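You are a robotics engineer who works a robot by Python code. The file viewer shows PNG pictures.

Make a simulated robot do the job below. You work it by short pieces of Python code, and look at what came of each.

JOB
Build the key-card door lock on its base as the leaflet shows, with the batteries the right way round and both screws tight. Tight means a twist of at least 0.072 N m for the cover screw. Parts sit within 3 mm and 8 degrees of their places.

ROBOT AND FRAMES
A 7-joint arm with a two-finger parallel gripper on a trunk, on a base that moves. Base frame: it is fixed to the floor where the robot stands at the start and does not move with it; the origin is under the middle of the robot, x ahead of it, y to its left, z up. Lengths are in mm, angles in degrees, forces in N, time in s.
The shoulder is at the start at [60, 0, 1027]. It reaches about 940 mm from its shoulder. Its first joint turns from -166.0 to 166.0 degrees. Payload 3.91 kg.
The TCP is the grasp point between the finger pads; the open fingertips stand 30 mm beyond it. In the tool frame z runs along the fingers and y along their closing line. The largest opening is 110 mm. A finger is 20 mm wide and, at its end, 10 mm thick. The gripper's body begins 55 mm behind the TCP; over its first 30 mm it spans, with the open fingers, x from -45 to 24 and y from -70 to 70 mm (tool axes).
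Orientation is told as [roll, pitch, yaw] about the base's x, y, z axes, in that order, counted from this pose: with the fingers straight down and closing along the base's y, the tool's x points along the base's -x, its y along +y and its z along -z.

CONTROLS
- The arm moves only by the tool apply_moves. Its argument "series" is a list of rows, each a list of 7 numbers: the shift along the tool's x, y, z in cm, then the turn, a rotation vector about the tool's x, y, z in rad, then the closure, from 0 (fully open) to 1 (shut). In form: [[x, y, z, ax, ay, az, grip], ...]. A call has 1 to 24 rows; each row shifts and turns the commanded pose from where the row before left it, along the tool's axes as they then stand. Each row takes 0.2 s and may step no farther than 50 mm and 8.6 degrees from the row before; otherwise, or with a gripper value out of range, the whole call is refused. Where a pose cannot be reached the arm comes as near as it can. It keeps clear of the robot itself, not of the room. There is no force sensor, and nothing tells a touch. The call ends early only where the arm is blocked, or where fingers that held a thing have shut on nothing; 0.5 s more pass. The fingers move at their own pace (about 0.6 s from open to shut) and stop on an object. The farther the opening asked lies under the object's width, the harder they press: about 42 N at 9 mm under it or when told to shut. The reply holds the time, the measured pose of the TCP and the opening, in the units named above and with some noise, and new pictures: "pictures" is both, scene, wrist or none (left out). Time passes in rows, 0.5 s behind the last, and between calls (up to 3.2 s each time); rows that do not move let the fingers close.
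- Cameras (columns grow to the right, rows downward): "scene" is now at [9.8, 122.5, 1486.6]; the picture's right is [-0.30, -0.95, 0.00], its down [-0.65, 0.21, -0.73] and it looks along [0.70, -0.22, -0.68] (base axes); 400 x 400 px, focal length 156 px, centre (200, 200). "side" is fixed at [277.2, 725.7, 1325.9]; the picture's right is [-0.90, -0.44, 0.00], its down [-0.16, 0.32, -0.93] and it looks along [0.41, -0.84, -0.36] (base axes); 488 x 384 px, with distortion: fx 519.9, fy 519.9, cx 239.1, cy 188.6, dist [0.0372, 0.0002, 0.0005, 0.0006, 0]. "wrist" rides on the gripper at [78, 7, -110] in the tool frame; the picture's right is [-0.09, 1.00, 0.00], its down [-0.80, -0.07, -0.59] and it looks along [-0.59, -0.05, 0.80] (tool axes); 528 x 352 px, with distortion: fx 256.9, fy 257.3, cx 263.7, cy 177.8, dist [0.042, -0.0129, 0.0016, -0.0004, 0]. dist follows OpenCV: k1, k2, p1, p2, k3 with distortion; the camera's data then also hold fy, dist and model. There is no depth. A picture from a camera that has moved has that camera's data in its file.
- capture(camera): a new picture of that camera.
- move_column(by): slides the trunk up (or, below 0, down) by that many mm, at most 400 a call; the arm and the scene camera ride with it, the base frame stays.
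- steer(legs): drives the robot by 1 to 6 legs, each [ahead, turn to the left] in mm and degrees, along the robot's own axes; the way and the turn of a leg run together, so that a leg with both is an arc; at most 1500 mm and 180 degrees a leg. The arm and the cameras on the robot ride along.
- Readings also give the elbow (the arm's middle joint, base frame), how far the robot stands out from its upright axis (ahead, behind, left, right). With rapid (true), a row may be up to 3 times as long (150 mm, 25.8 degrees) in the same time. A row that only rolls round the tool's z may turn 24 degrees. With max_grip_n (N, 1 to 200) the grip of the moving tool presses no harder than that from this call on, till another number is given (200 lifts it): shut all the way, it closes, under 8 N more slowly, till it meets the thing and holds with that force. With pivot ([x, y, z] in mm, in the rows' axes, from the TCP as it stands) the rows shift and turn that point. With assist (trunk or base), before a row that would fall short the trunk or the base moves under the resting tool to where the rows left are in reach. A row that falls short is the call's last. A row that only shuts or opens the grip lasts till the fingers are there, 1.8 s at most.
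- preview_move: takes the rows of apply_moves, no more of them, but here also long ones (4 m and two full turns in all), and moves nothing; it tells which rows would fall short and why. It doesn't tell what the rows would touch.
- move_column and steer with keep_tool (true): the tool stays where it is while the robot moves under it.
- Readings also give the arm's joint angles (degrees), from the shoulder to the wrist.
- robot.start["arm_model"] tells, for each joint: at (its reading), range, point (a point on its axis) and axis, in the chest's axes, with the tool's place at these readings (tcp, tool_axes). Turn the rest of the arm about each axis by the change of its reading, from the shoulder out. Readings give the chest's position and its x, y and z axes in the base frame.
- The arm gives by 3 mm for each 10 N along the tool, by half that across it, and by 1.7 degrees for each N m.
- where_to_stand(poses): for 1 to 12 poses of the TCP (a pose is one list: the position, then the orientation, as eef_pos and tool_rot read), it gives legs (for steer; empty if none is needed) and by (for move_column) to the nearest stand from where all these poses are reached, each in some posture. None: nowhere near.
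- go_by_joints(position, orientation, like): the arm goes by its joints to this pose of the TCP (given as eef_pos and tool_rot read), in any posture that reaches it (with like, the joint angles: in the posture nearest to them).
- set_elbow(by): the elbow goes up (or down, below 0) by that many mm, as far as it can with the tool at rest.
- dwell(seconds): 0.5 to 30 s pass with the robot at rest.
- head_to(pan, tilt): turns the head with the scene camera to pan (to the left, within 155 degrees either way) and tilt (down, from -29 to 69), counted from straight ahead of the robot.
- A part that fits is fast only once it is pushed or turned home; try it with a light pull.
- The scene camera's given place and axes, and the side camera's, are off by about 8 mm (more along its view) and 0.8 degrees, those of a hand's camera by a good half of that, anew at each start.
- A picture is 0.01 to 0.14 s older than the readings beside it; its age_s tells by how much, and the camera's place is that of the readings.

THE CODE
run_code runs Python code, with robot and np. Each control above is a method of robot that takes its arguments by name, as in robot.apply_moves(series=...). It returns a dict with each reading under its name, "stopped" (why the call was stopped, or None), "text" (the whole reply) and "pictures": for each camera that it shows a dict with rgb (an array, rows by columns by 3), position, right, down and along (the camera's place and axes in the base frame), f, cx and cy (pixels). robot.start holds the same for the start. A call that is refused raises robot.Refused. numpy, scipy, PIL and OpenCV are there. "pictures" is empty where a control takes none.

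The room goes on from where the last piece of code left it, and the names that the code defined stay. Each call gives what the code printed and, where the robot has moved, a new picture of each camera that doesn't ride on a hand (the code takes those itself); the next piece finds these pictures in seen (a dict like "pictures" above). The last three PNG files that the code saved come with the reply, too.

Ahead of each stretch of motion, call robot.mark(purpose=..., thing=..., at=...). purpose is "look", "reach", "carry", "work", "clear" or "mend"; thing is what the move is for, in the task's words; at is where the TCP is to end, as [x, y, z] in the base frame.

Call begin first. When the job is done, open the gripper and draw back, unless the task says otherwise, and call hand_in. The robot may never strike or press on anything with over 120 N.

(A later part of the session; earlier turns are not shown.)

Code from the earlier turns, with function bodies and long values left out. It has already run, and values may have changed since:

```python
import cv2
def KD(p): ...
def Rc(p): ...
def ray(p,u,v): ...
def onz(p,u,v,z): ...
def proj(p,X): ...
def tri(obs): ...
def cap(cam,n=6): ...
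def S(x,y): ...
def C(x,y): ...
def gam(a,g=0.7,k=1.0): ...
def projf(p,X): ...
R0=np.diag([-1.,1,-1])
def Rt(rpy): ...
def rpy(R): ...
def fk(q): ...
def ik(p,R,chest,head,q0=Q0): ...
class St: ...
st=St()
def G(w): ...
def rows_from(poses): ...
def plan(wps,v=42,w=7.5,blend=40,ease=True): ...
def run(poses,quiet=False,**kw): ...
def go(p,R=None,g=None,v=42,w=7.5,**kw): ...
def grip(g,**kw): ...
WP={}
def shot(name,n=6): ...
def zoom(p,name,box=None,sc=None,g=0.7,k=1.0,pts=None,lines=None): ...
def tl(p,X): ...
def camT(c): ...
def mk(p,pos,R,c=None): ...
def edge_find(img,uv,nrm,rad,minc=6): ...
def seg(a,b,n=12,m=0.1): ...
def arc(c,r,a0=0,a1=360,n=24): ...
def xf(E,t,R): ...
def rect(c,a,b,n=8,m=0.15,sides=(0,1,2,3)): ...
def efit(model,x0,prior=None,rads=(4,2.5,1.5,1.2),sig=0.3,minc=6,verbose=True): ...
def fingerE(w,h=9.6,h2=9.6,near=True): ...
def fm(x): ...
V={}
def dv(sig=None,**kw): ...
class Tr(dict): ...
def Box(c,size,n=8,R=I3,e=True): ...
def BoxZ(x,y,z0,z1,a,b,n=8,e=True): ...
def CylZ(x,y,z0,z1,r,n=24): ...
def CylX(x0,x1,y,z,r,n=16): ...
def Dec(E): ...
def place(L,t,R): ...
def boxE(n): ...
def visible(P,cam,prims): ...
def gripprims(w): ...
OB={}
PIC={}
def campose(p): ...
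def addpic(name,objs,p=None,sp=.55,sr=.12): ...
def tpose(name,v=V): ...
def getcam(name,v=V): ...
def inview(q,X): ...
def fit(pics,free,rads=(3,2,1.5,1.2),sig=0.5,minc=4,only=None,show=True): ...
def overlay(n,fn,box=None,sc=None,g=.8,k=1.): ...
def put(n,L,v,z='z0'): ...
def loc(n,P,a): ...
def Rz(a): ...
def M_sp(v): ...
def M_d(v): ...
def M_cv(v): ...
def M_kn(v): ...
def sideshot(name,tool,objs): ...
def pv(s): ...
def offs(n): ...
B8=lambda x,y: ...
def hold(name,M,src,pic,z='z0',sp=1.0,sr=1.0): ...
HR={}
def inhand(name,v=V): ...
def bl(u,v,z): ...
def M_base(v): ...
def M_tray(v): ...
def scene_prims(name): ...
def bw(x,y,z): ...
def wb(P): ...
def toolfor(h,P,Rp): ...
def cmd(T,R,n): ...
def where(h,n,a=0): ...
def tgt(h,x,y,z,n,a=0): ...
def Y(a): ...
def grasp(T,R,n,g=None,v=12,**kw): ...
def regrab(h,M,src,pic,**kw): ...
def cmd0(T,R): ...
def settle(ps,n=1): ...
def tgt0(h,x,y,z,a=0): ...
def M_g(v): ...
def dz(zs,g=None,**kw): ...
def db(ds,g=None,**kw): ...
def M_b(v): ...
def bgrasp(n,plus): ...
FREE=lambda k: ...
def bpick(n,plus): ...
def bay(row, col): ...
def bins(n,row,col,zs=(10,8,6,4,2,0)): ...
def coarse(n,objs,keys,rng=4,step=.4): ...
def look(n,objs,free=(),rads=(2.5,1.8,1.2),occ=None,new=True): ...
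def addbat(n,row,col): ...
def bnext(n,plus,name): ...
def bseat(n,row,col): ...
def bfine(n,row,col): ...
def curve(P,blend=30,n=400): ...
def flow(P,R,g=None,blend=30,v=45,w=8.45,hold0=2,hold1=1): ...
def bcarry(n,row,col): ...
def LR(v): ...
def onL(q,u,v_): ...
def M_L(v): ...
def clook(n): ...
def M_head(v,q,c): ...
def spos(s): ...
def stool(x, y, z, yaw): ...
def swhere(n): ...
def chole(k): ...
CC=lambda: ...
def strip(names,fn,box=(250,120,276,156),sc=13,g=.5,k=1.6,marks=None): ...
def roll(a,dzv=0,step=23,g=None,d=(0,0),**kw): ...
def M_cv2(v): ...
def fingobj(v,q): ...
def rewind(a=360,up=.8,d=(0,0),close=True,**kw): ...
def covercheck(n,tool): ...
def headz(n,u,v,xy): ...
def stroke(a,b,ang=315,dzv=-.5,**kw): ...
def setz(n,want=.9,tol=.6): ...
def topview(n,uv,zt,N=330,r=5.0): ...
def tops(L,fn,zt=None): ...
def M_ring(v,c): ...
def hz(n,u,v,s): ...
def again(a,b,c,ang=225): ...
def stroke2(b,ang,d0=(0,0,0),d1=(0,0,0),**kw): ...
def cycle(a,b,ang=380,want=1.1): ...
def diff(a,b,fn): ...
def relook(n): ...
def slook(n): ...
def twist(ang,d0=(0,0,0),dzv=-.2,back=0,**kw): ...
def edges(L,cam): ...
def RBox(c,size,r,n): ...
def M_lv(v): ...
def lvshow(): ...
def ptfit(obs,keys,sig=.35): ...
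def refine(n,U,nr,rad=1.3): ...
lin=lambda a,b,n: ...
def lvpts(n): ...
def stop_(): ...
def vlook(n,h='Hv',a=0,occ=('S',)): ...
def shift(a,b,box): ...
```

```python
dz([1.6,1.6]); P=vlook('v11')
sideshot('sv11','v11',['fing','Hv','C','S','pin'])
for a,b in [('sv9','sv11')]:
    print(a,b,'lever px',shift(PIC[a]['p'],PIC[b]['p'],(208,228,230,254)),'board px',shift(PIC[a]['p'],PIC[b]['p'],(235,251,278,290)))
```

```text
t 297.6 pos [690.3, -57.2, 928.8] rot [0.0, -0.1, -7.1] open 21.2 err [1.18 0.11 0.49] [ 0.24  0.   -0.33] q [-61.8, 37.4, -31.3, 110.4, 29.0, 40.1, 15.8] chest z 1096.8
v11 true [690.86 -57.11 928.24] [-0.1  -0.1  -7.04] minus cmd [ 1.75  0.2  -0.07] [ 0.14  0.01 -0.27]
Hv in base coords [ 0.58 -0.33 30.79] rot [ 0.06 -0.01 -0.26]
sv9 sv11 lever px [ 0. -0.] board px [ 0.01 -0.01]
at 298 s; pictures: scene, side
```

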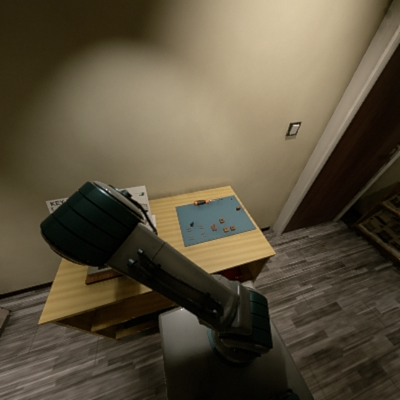

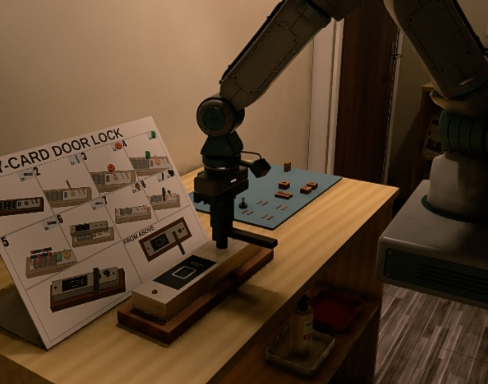

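```python
t,R=tpose('v11'); th,Rh=inhand('Hv'); LVP=wb(t+R@th); dv(2,LVx=LVP[0],LVy=LVP[1],LVz=LVP[2],LVa=-.3,LVrx=0,LVry=0)
OB['LV']=lambda v,q:put('B',place(M_lv(v),[v['LVx'],v['LVy'],v['LVz']],cv2.Rodrigues(np.radians([v['LVrx'],v['LVry'],v['LVa']]))[0]),v,'zp')
robot.mark(purpose='clear',thing='lever handle',at=[690.8,-57.1,962.])
p0=st.p+[0,0,-2.2]
run([(p0,st.R,1.0),(p0,st.R,G(32)),(p0+[0,0,12],st.R,G(32)),(p0+[0,0,34],st.R,G(32))])
Rk=Y(V['kna']-90); Tk=np.array([V['knx'],V['kny'],V['z0']+9.2+31.8])-Rk@[0,-.55,0]
robot.mark(purpose='reach',thing='knob',at=[float(x) for x in Tk])
run(settle(flow([st.p+[15,-110,4],Tk+[0,0,24]],Rk,G(20),blend=[(60,100)],hold0=1)))
look('k1',['kn','rails']); overlay('k1','a.png')
sideshot('sk1','k1',['fing','LV','C','pin']); fit(['sk1'],['LV*'],only=['LV'],rads=(1.5,1.2)); overlay('sk1','c.png',(200,200,290,260),sc=14,g=.6)
```

```text
t 299.3 pos [691.6, -55.0, 964.1] rot [-0.1, -0.2, -6.8] open 32.8 err [2.48 2.31 3.99] [ 0.13 -0.08 -0.03] q [-63.5, 34.0, -33.4, 109.0, 25.8, 44.6, 18.1] chest z 1097.0
t 301.9 pos [791.2, -358.1, 892.6] rot [-0.2, 0.2, -64.7] open 21.2 err [-0.77  2.18  1.64] [0.1  0.27 0.04] q [-29.9, 48.3, -41.2, 105.0, 44.5, 44.6, 25.0] chest z 1097.0
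k1 true [ 792.54 -358.91  891.82] [ -0.24   0.18 -64.82] minus cmd [0.57 1.37 0.85] [ 0.06  0.29 -0.08]
sk1/LV:143,0.09
LVa=0.40(0.66) LVrx=-0.54(1.15) LVry=0.10(0.37) LVx=0.40(1.04) LVy=-0.34(1.46) LVz=31.32(0.90)
at 302 s; pictures: scene, side, a.png, c.png
```

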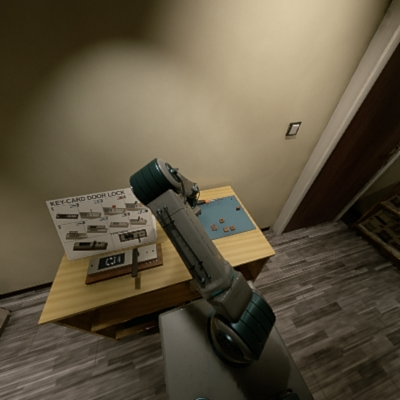

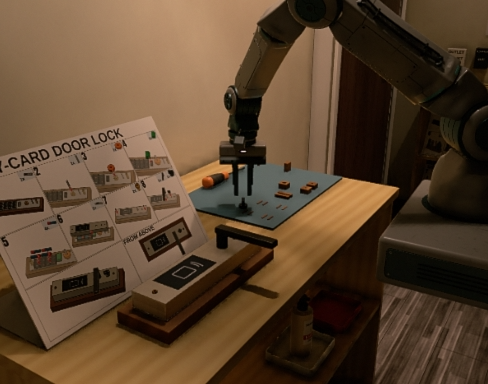

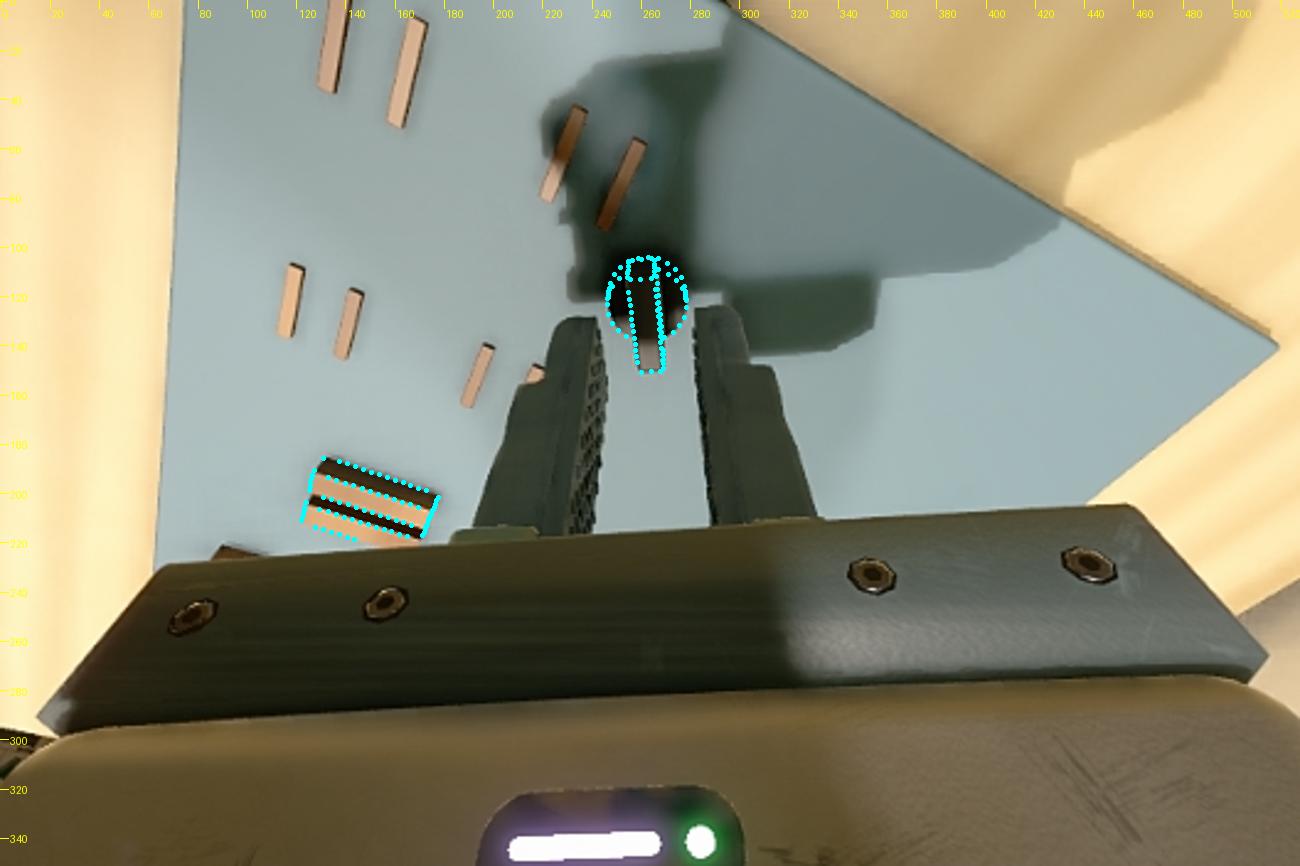

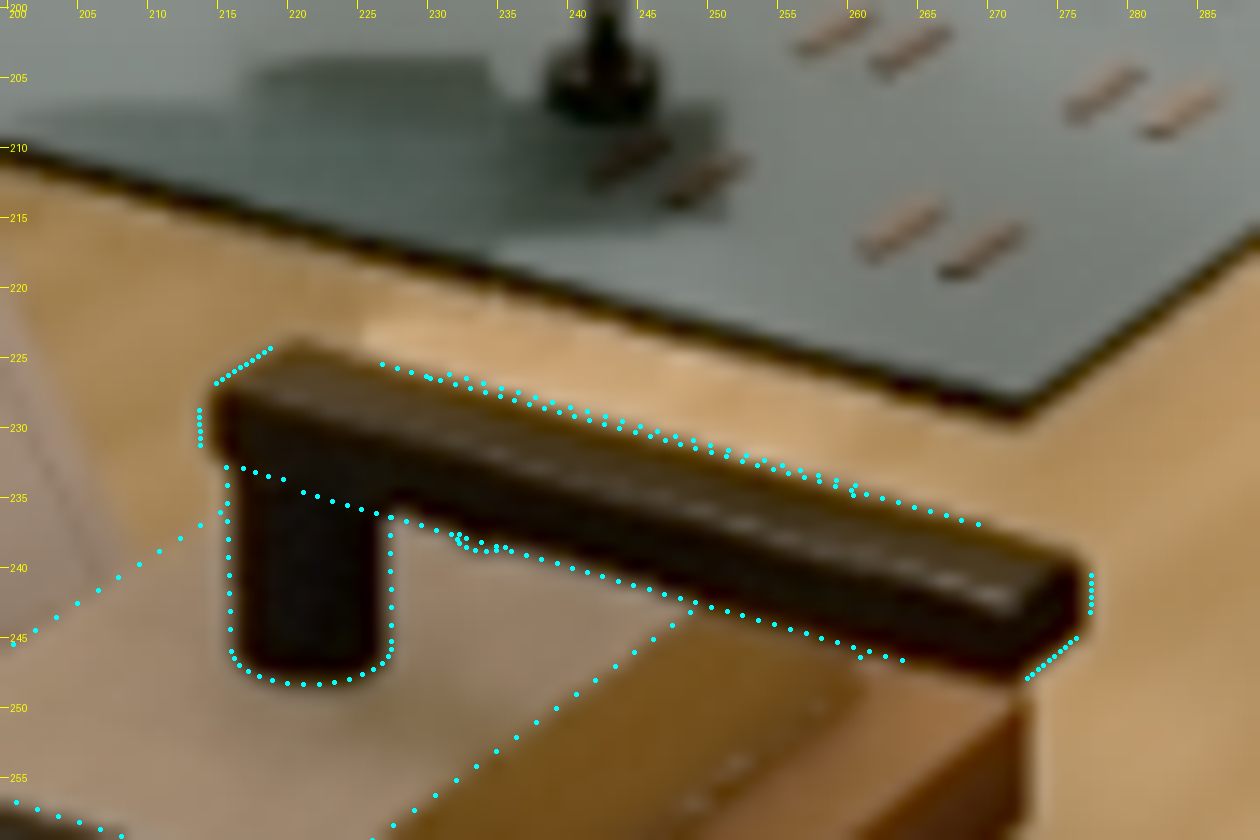

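```python
overlay('k1','b.png',(230,90,295,160),g=.45,k=1.3)
grasp(Tk+[0,0,.5],Rk,'k1',g=G(17),v=12)
look('k2',['rails','kn']); regrab('Hk',M_kn,'kn','k2'); overlay('k2','a.png',(220,90,305,185),g=.45,k=1.3)
sideshot('sk2','k2',['fing','knG']); overlay('sk2','c.png',(222,175,267,215),sc=20,g=.6)
```

```text
t 303.5 pos [791.1, -362.5, 867.5] rot [0.1, -0.1, -64.8] open 6.8 err [-0.31 -0.85  0.89] [ 0.01  0.16 -0.14] q [-28.2, 50.3, -38.9, 105.3, 46.5, 41.5, 23.2] chest z 1097.0
k2 true [ 791.74 -359.93  868.9 ] [  0.04  -0.2  -64.72] minus cmd [0.33 1.72 2.29] [-0.1   0.17 -0.07]
k2 true [ 791.19 -361.65  867.64] [  0.1   -0.17 -64.74] minus cmd [-0.22  0.01  1.03] [-0.05  0.13 -0.09]
in hand [ 1.63 -0.2  41.67] [ 0.05  0.21 92.96]
at 304 s; pictures: scene, side, b.png, a.png, c.png
```

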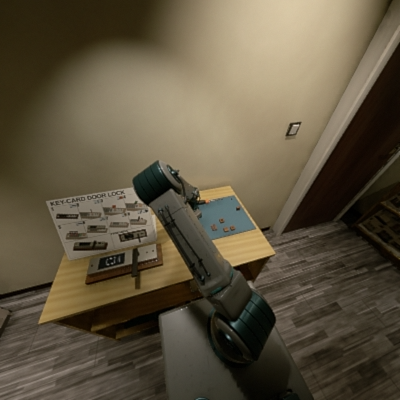

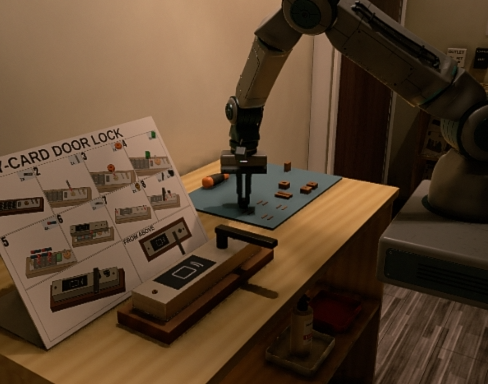

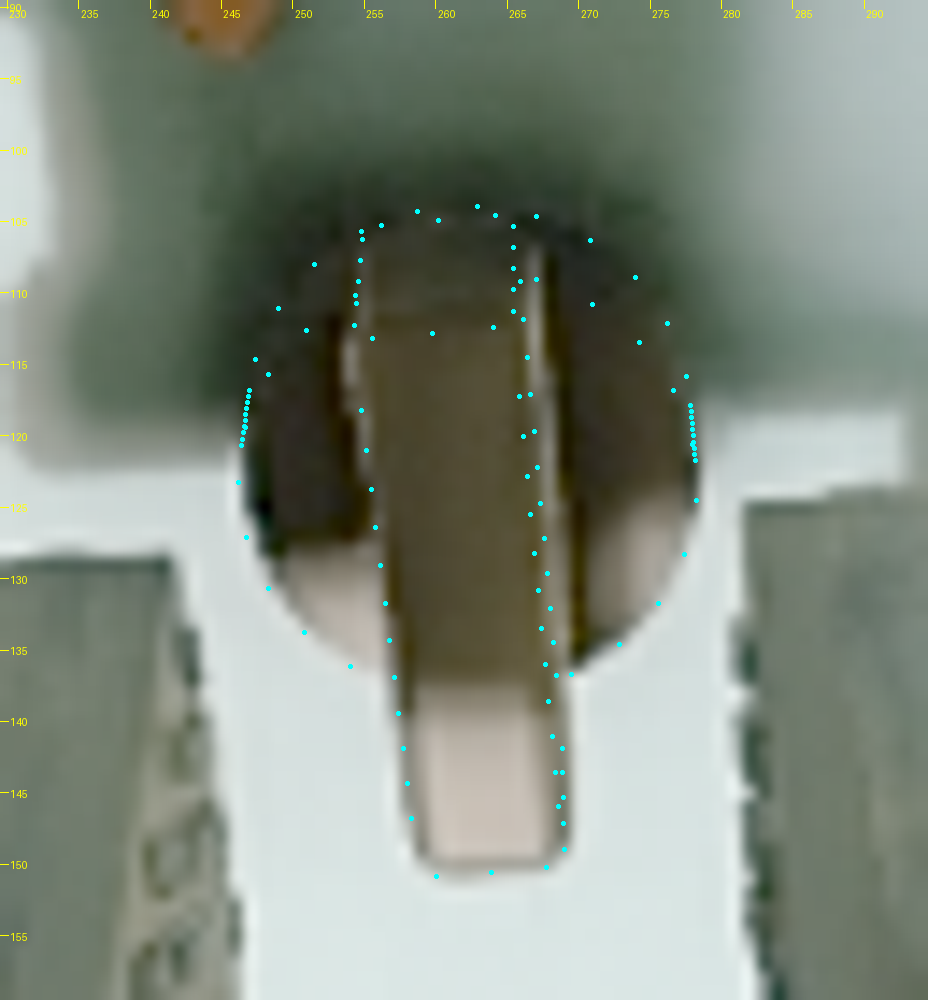

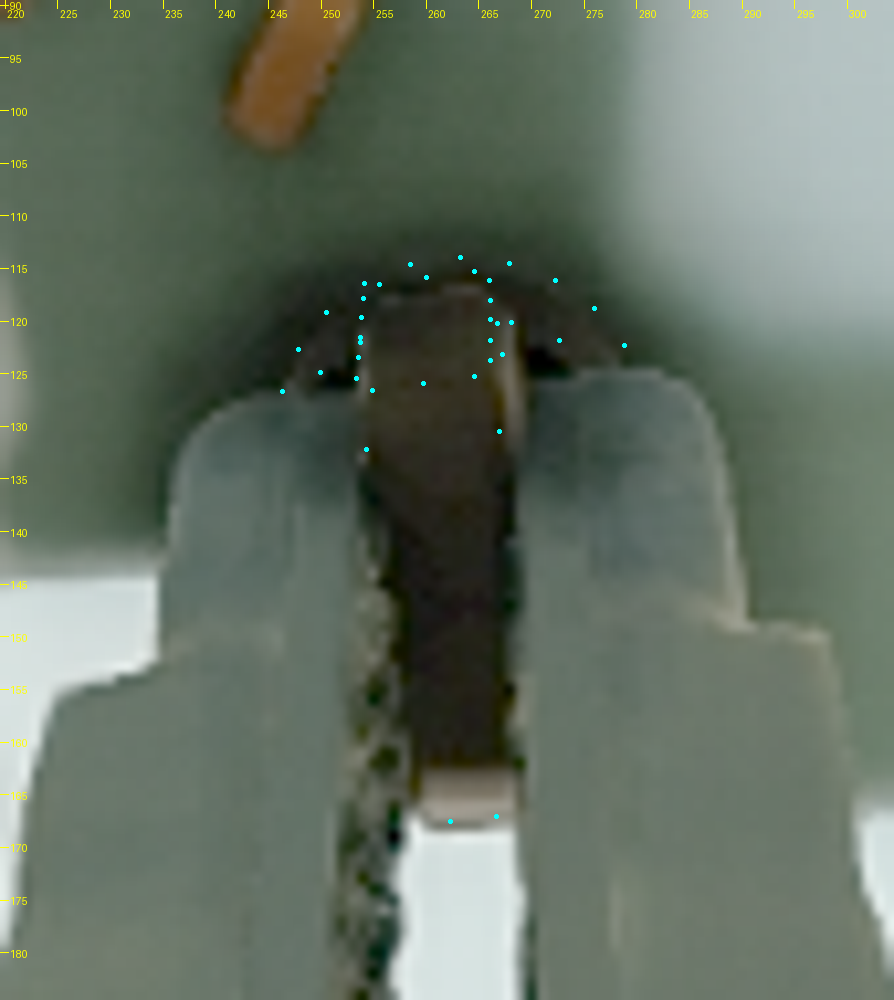

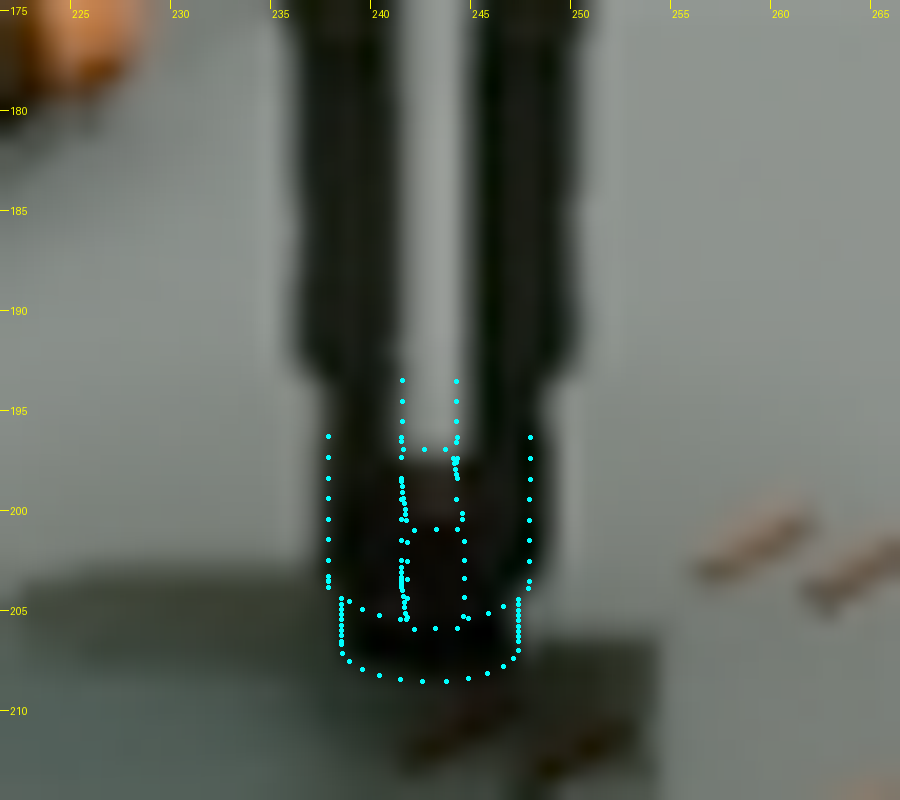

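```python
dv(.5,knA=7.8,knB=26,knT=20)
HR['Hk']=R0.T@Rz(90); dv(.8,Hk_0=.7); dv(.2,Hk_1=-.55); dv(.5,Hk_2=41.7); dv(.3,Hk_3=0,Hk_4=0,Hk_5=0)
st.off=np.array([1.2,2.0,2.5]); py=V['piy']
c,cR=tgt0('Hk',0,py-16,47)
robot.mark(purpose='carry',thing='knob',at=[float(x) for x in toolfor('Hk',bw(0,py,30.3),Rz(V['Ba']))[0]])
run(settle(flow([st.p+[-3,6,62],c],cR,blend=[(45,90)])))
P=vlook('k3','Hk',occ=('LV',)); WP['k3']['rgb']=cap('wrist',20)['rgb']
PIC['k3']['objs']+=['Hk','pin','LV']; PIC['k3']['occ']=[]
overlay('k3','b.png'); overlay('k3','a.png',(220,70,305,185),g=.45,k=1.3)
sideshot('sk3','k3',['fing','Hk','LV','C']); overlay('sk3','c.png',(210,195,270,250),sc=18,g=.6)
```

```text
t 305.9 pos [685.3, -117.7, 934.7] rot [-0.2, -0.1, -97.0] open 6.8 err [0.95 1.11 1.83] [-0.02  0.13 -0.05] q [-72.7, 41.8, -53.5, 117.2, 47.9, 46.3, 82.6] chest z 1096.7
k3 true [ 685.67 -118.28  935.21] [ -0.46  -0.06 -96.78] minus cmd [1.32 0.53 2.34] [0.05 0.39 0.17]
Hk in base coords [ -0.04 -60.32  46.84] rot [-0.06  0.46  0.25]
at 306 s; pictures: scene, side, b.png, a.png, c.png
```

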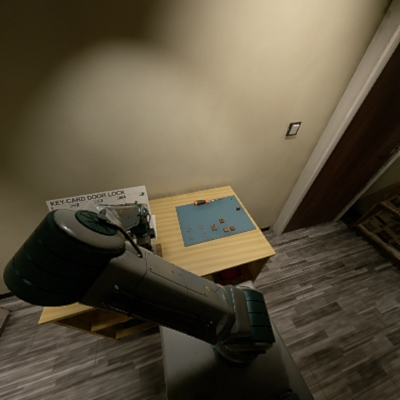

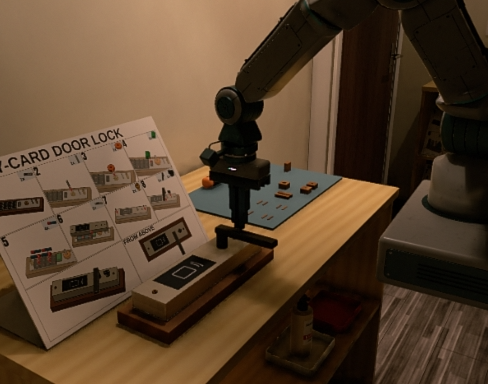

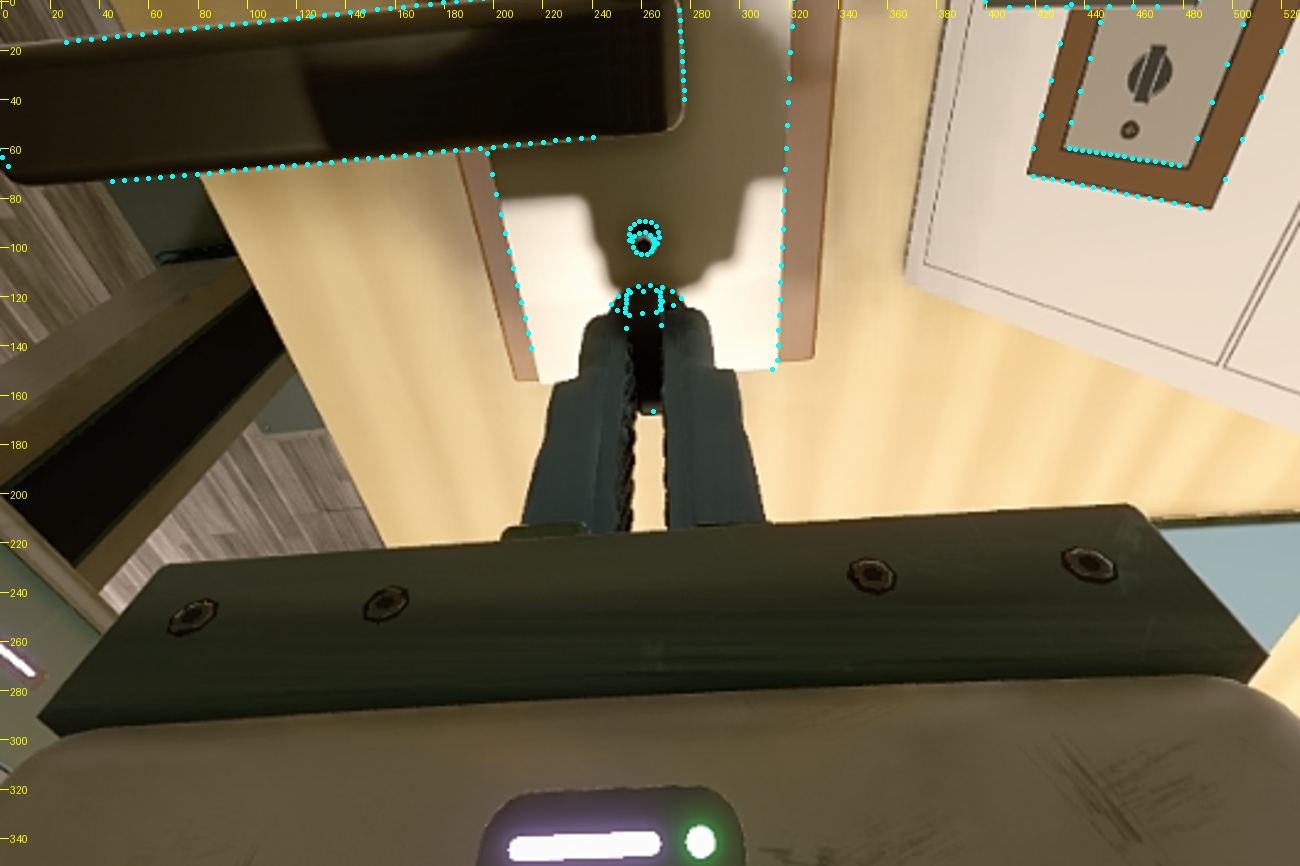

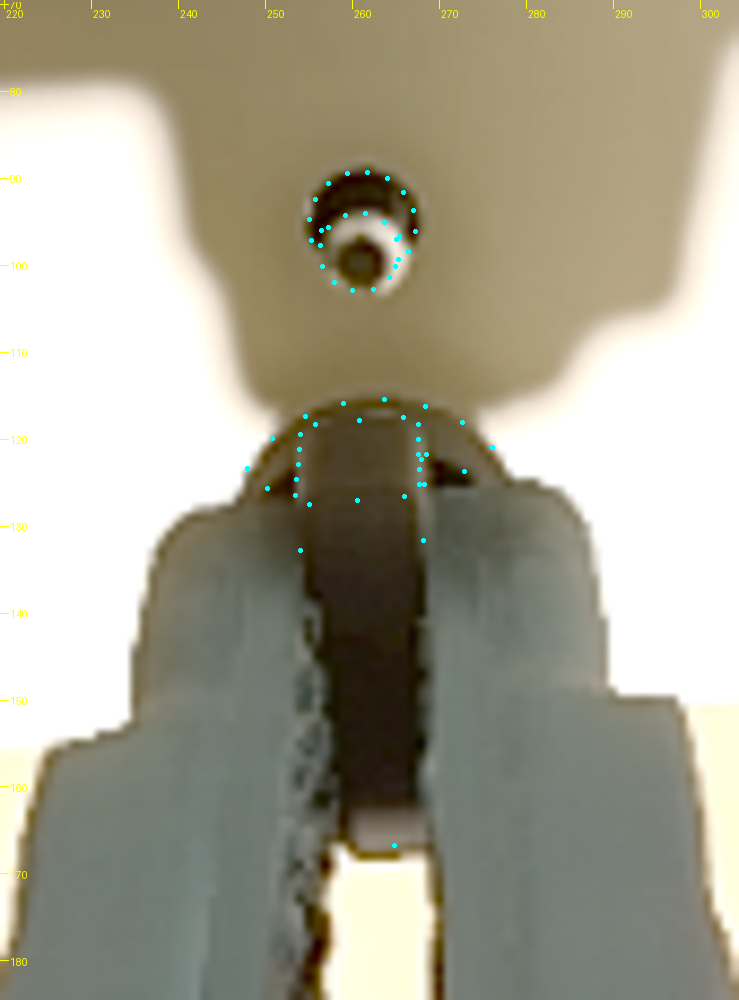

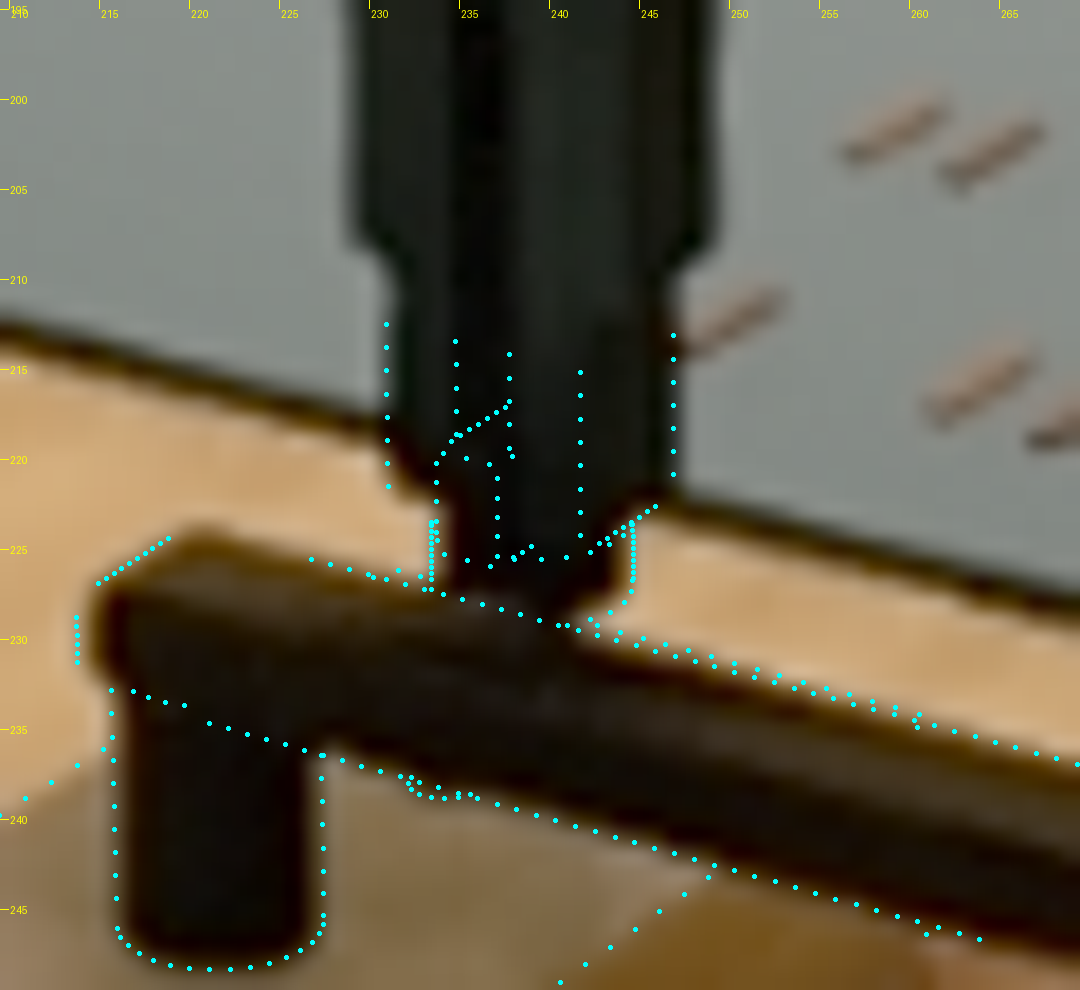

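```python
V['Hk_0']=.6
fit(['k3','sk3','sk1'],['LV*'],only=['LV'],rads=(1.5,1.2))
c,cR=tgt('Hk',.1,py,38.5,'k3')
run(settle(flow([c+[0,0,3],c],cR,blend=[(8,2.5)],v=12,hold0=0)))
P=vlook('k4','Hk',occ=('LV',)); PIC['k4']['objs']+=['Hk','pin','LV']; PIC['k4']['occ']=[]; overlay('k4','a.png',(180,20,350,185),g=.55); print(py)
```

```text
code125:8: RuntimeWarning: invalid value encountered in sqrt
  nn=np.cross(T,w); nn*=np.sign((nn*S).sum(1))[:,None]; nn=nn*np.sqrt(1-(r/D)**2)+w*r/D
k3/LV:80,0.50 sk3/LV:143,0.19 sk1/LV:143,0.19
LVa=0.28(0.07) LVrx=0.77(0.61) LVry=-0.02(0.21) LVx=0.07(0.15) LVy=0.37(0.38) LVz=31.31(0.23)
t 307.2 pos [687.3, -100.1, 925.5] rot [0.3, -0.2, -97.4] open 6.8 err [1.   1.27 0.97] [-0.19  0.11 -0.2 ] q [-73.4, 43.6, -52.3, 115.5, 48.9, 46.0, 84.9] chest z 1096.7
k4 true [ 687.57 -100.64  926.34] [  0.05  -0.21 -97.3 ] minus cmd [1.28 0.73 1.81] [-0.16  0.36 -0.1 ]
Hk in base coords [  0.06 -42.79  37.97] rot [-0.21 -0.05 -0.28]
-42.83537225204097
at 307 s; pictures: scene, side, a.png
```

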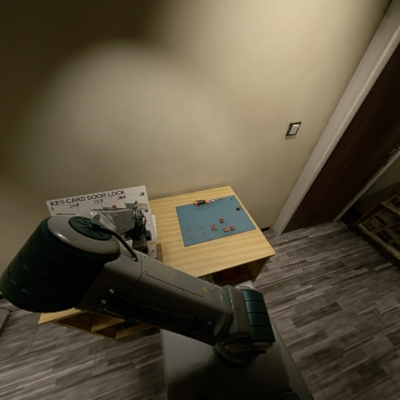

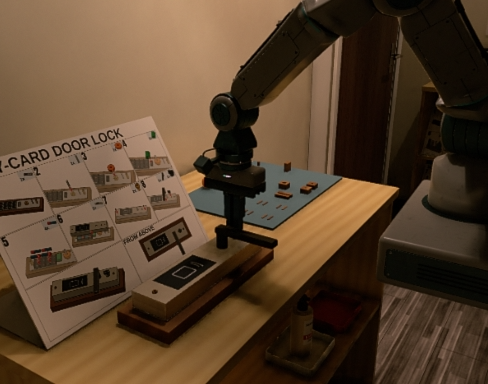

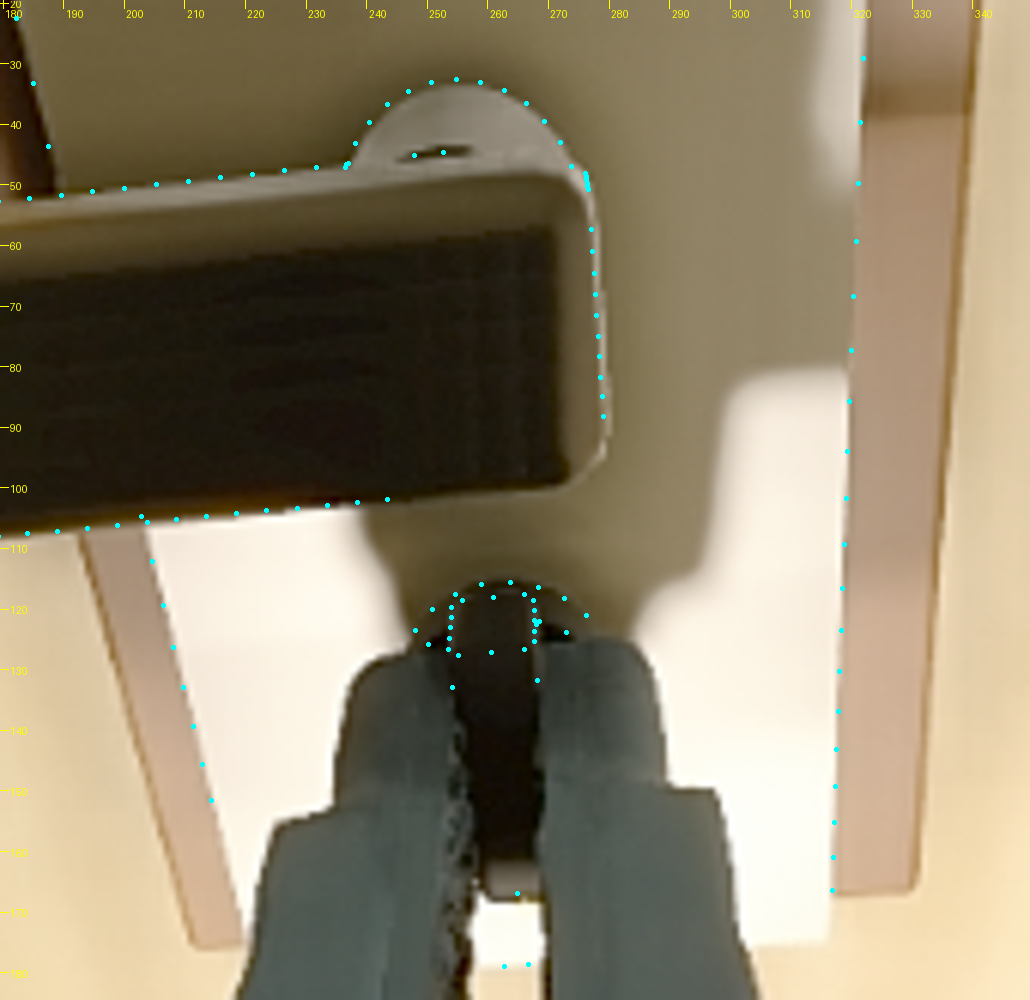

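```python
dz([-2,-4.5,-7,-8.8,-8.8]); P=vlook('k5','Hk',occ=('LV',))
PIC['k5']['objs']+=['Hk','pin','LV']; PIC['k5']['occ']=[]; overlay('k5','a.png',(200,60,330,195),g=.5,k=1.2)
```

```text
t 308.2 pos [686.1, -100.6, 918.9] rot [0.4, -0.2, -97.4] open 6.8 err [-0.2   0.77  3.17] [-0.2   0.01 -0.2 ] q [-72.9, 44.2, -51.5, 115.6, 49.6, 45.2, 84.4] chest z 1096.7
k5 true [ 687.64 -100.88  919.97] [  0.11  -0.27 -97.33] minus cmd [1.34 0.49 4.24] [-0.23  0.31 -0.13]
Hk in base coords [  0.21 -43.07  31.6 ] rot [-0.27 -0.11 -0.3 ]
at 308 s; pictures: scene, side, a.png
```

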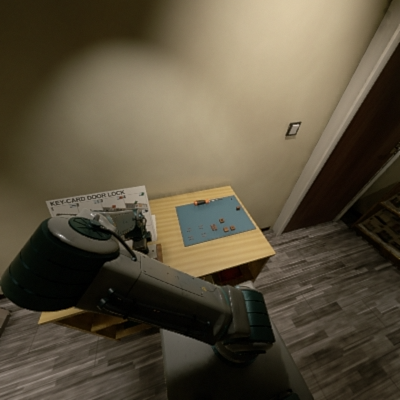

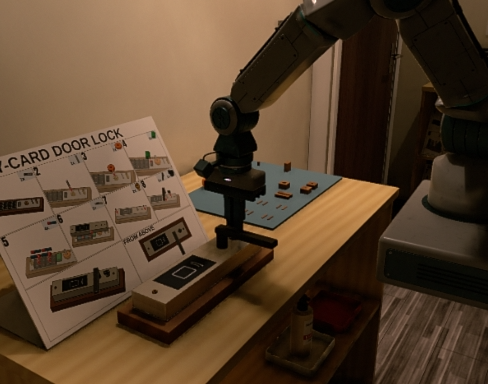

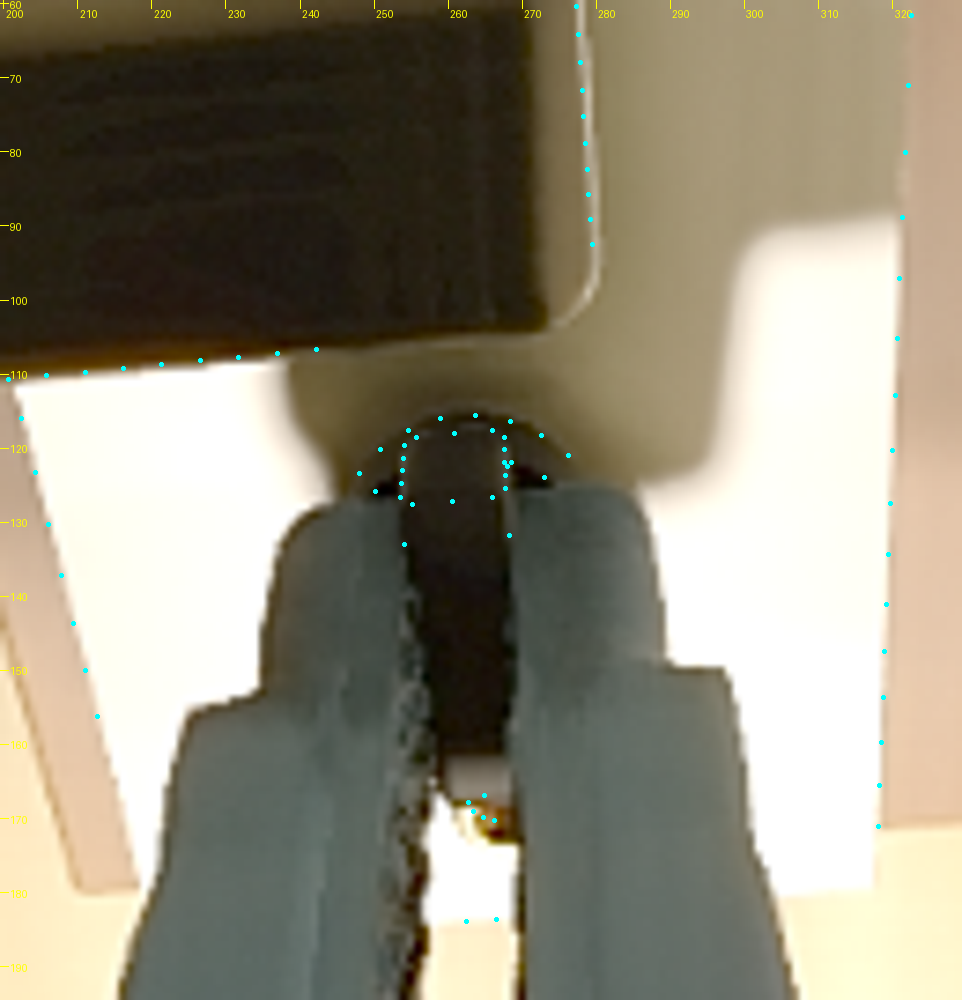

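```python
robot.mark(purpose='work',thing='knob',at=[687.6,-100.8,919.0])
dz([-2,-4,-6,-6]); P=vlook('k6','Hk',occ=('LV',))
PIC['k6']['objs']+=['Hk','pin','LV']; PIC['k6']['occ']=[]; overlay('k6','a.png',(200,60,330,195),g=.5,k=1.2)
```

```text
t 309.1 pos [686.9, -101.7, 919.8] rot [0.3, -0.2, -97.4] open 6.8 err [ 0.6  -0.33 10.07] [-0.19  0.11 -0.2 ] q [-72.5, 44.4, -51.3, 115.4, 49.7, 45.3, 84.3] chest z 1096.6
k6 true [ 687.77 -101.32  918.85] [ -0.04  -0.21 -97.36] minus cmd [1.47 0.06 9.12] [-0.16  0.46 -0.16]
Hk in base coords [  0.28 -43.44  30.48] rot [-0.21  0.04 -0.33]
at 309 s; pictures: scene, side, a.png
```

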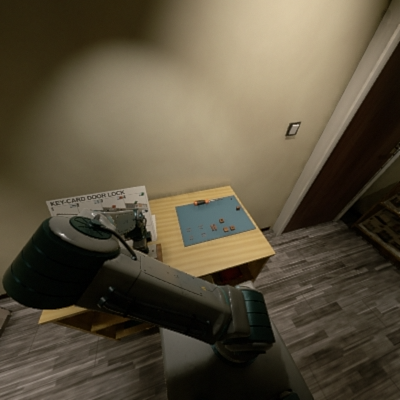

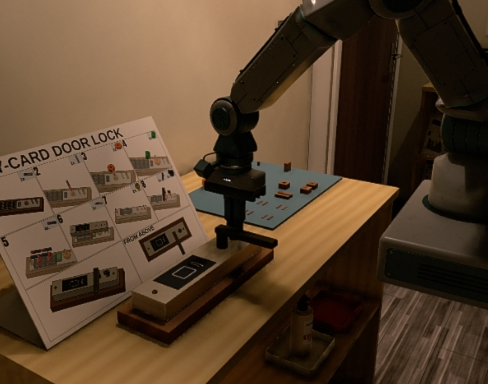

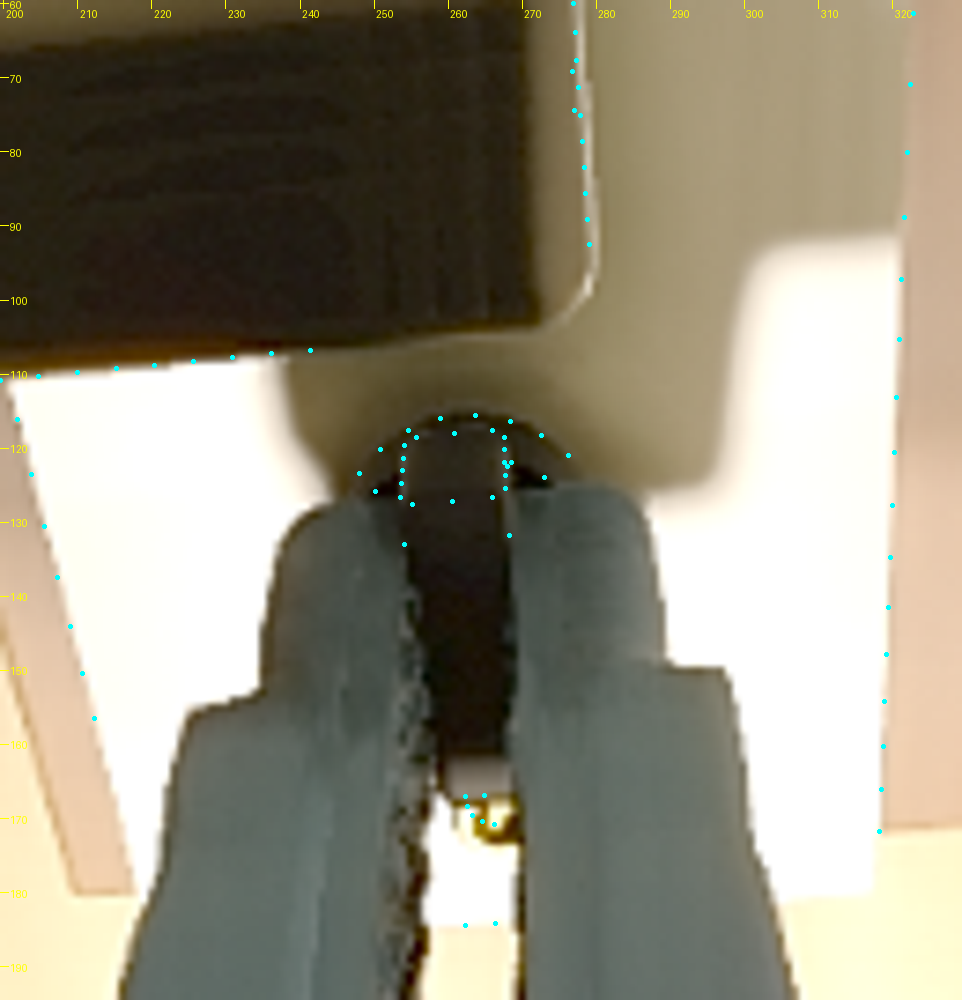

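```python
sideshot('sk6','k6',['fing','Hk','LV','C'])
dz([-1.5,4,8,10.6,10.6]); P=vlook('k7','Hk',occ=('LV',))
sideshot('sk7','k7',['fing','Hk','LV','C'])
print('fingers px',shift(PIC['sk6']['p'],PIC['sk7']['p'],(216,205,252,226)),'board px',shift(PIC['sk6']['p'],PIC['sk7']['p'],(235,251,278,290)))
PIC['k7']['objs']+=['Hk','pin','LV']; PIC['k7']['occ']=[]; overlay('k7','a.png',(200,60,330,195),g=.5,k=1.2)
```

```text
t 310.2 pos [686.2, -100.3, 923.4] rot [0.4, -0.5, -97.5] open 6.8 err [-0.1   1.07  3.07] [-0.5   0.05 -0.3 ] q [-73.2, 43.8, -51.8, 115.6, 49.0, 45.3, 85.0] chest z 1096.1
k7 true [ 687.61 -100.73  921.38] [  0.08  -0.42 -97.38] minus cmd [1.31 0.64 1.05] [-0.37  0.36 -0.18]
Hk in base coords [  0.13 -43.02  33.  ] rot [-0.42 -0.07 -0.35]
fingers px [-0.12 -0.1 ] board px [-0.01  0.02]
at 310 s; pictures: scene, side, a.png
```

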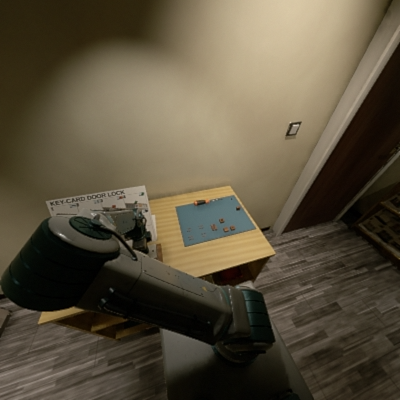

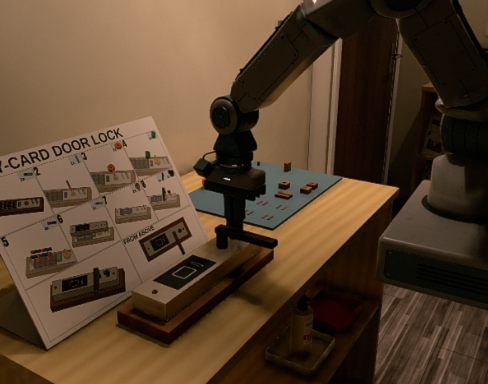

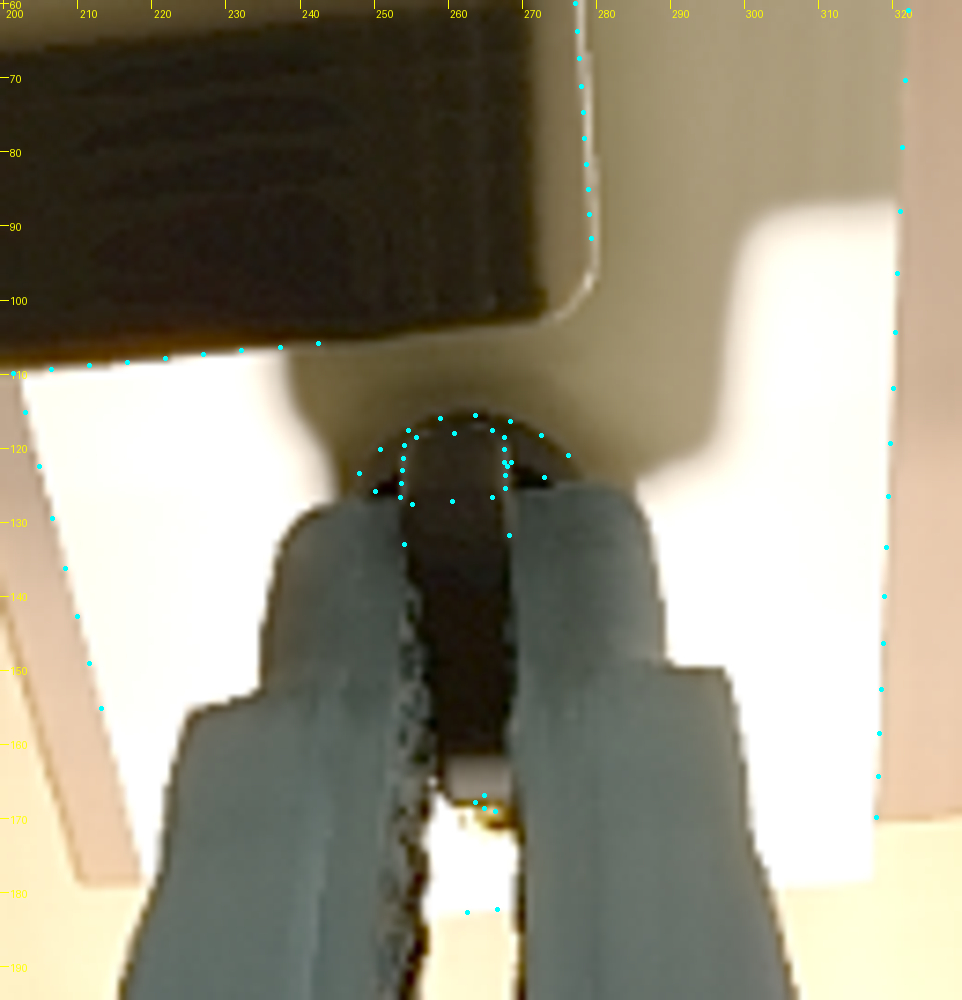

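```python
robot.mark(purpose='work',thing='knob',at=[687.6,-100.8,918.8])
dz([4,8,8]); P=vlook('k8','Hk',occ=('LV',))
c,cR=tgt('Hk',.1,py,30,'k8')
run(settle(plan([(c,cR,1.0)],v=5))); P=vlook('k9','Hk',occ=('LV',))
```

```text
t 311.2 pos [686.4, -97.3, 930.2] rot [0.3, -0.1, -97.4] open 6.8 err [0.1  4.07 1.87] [-0.09  0.1  -0.2 ] q [-73.7, 43.1, -52.5, 115.2, 48.0, 46.3, 85.8] chest z 1096.2
k8 true [688.17 -98.79 930.75] [  0.07  -0.16 -97.29] minus cmd [1.88 2.58 2.41] [-0.11  0.34 -0.09]
Hk in base coords [  0.45 -40.84  42.37] rot [-0.16 -0.07 -0.26]
t 312.5 pos [687.5, -101.6, 919.4] rot [0.4, 0.4, -97.0] open 6.8 err [1.76 1.82 3.44] [ 0.23 -0.11 -0.07] q [-72.2, 43.5, -50.8, 116.0, 49.7, 44.5, 83.5] chest z 1096.3
k9 true [ 687.58 -102.14  919.72] [  0.16   0.33 -96.85] minus cmd [1.84 1.28 3.76] [0.19 0.14 0.09]
Hk in base coords [  0.33 -43.89  31.35] rot [ 0.33 -0.16  0.18]
at 313 s; pictures: scene, side
```

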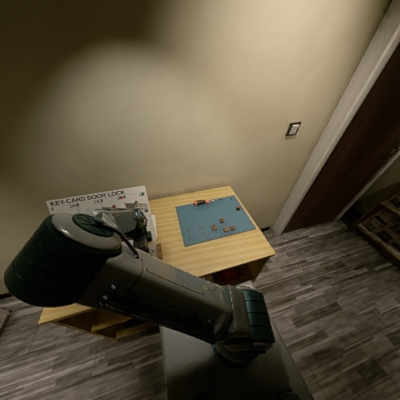

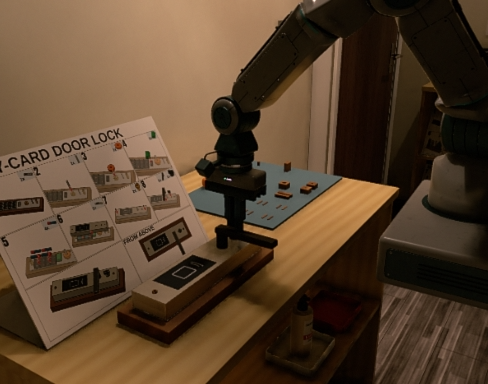

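```python
db([(-.2,1.0,-2),(-.2,1.3,-4.5),(-.2,1.3,-7),(-.2,1.3,-9.8),(-.2,1.3,-9.8)]); P=vlook('k10','Hk',occ=('LV',))
sideshot('sk10','k10',['fing','Hk','LV','C'])
PIC['k10']['objs']+=['Hk','pin','LV']; PIC['k10']['occ']=[]; overlay('k10','a.png',(200,60,330,195),g=.5,k=1.2)
print('hand px k6->k7',shift(PIC['sk6']['p'],PIC['sk7']['p'],(200,130,275,200)),'k6->k10',shift(PIC['sk6']['p'],PIC['sk10']['p'],(200,150,275,200)))
```

```text
t 313.6 pos [685.8, -101.3, 917.5] rot [0.4, 0.4, -97.0] open 6.8 err [ 0.1   0.81 11.34] [ 0.23 -0.11 -0.07] q [-71.9, 43.8, -50.5, 115.7, 49.8, 44.5, 83.5] chest z 1097.1
k10 true [ 687.62 -101.87  918.81] [  0.09   0.35 -96.85] minus cmd [ 1.91  0.24 12.66] [0.22 0.21 0.09]
Hk in base coords [  0.28 -43.6   30.45] rot [ 0.35 -0.09  0.18]
hand px k6->k7 [-0.13 -0.91] k6->k10 [ 0.57 -0.22]
at 314 s; pictures: scene, side, a.png
```

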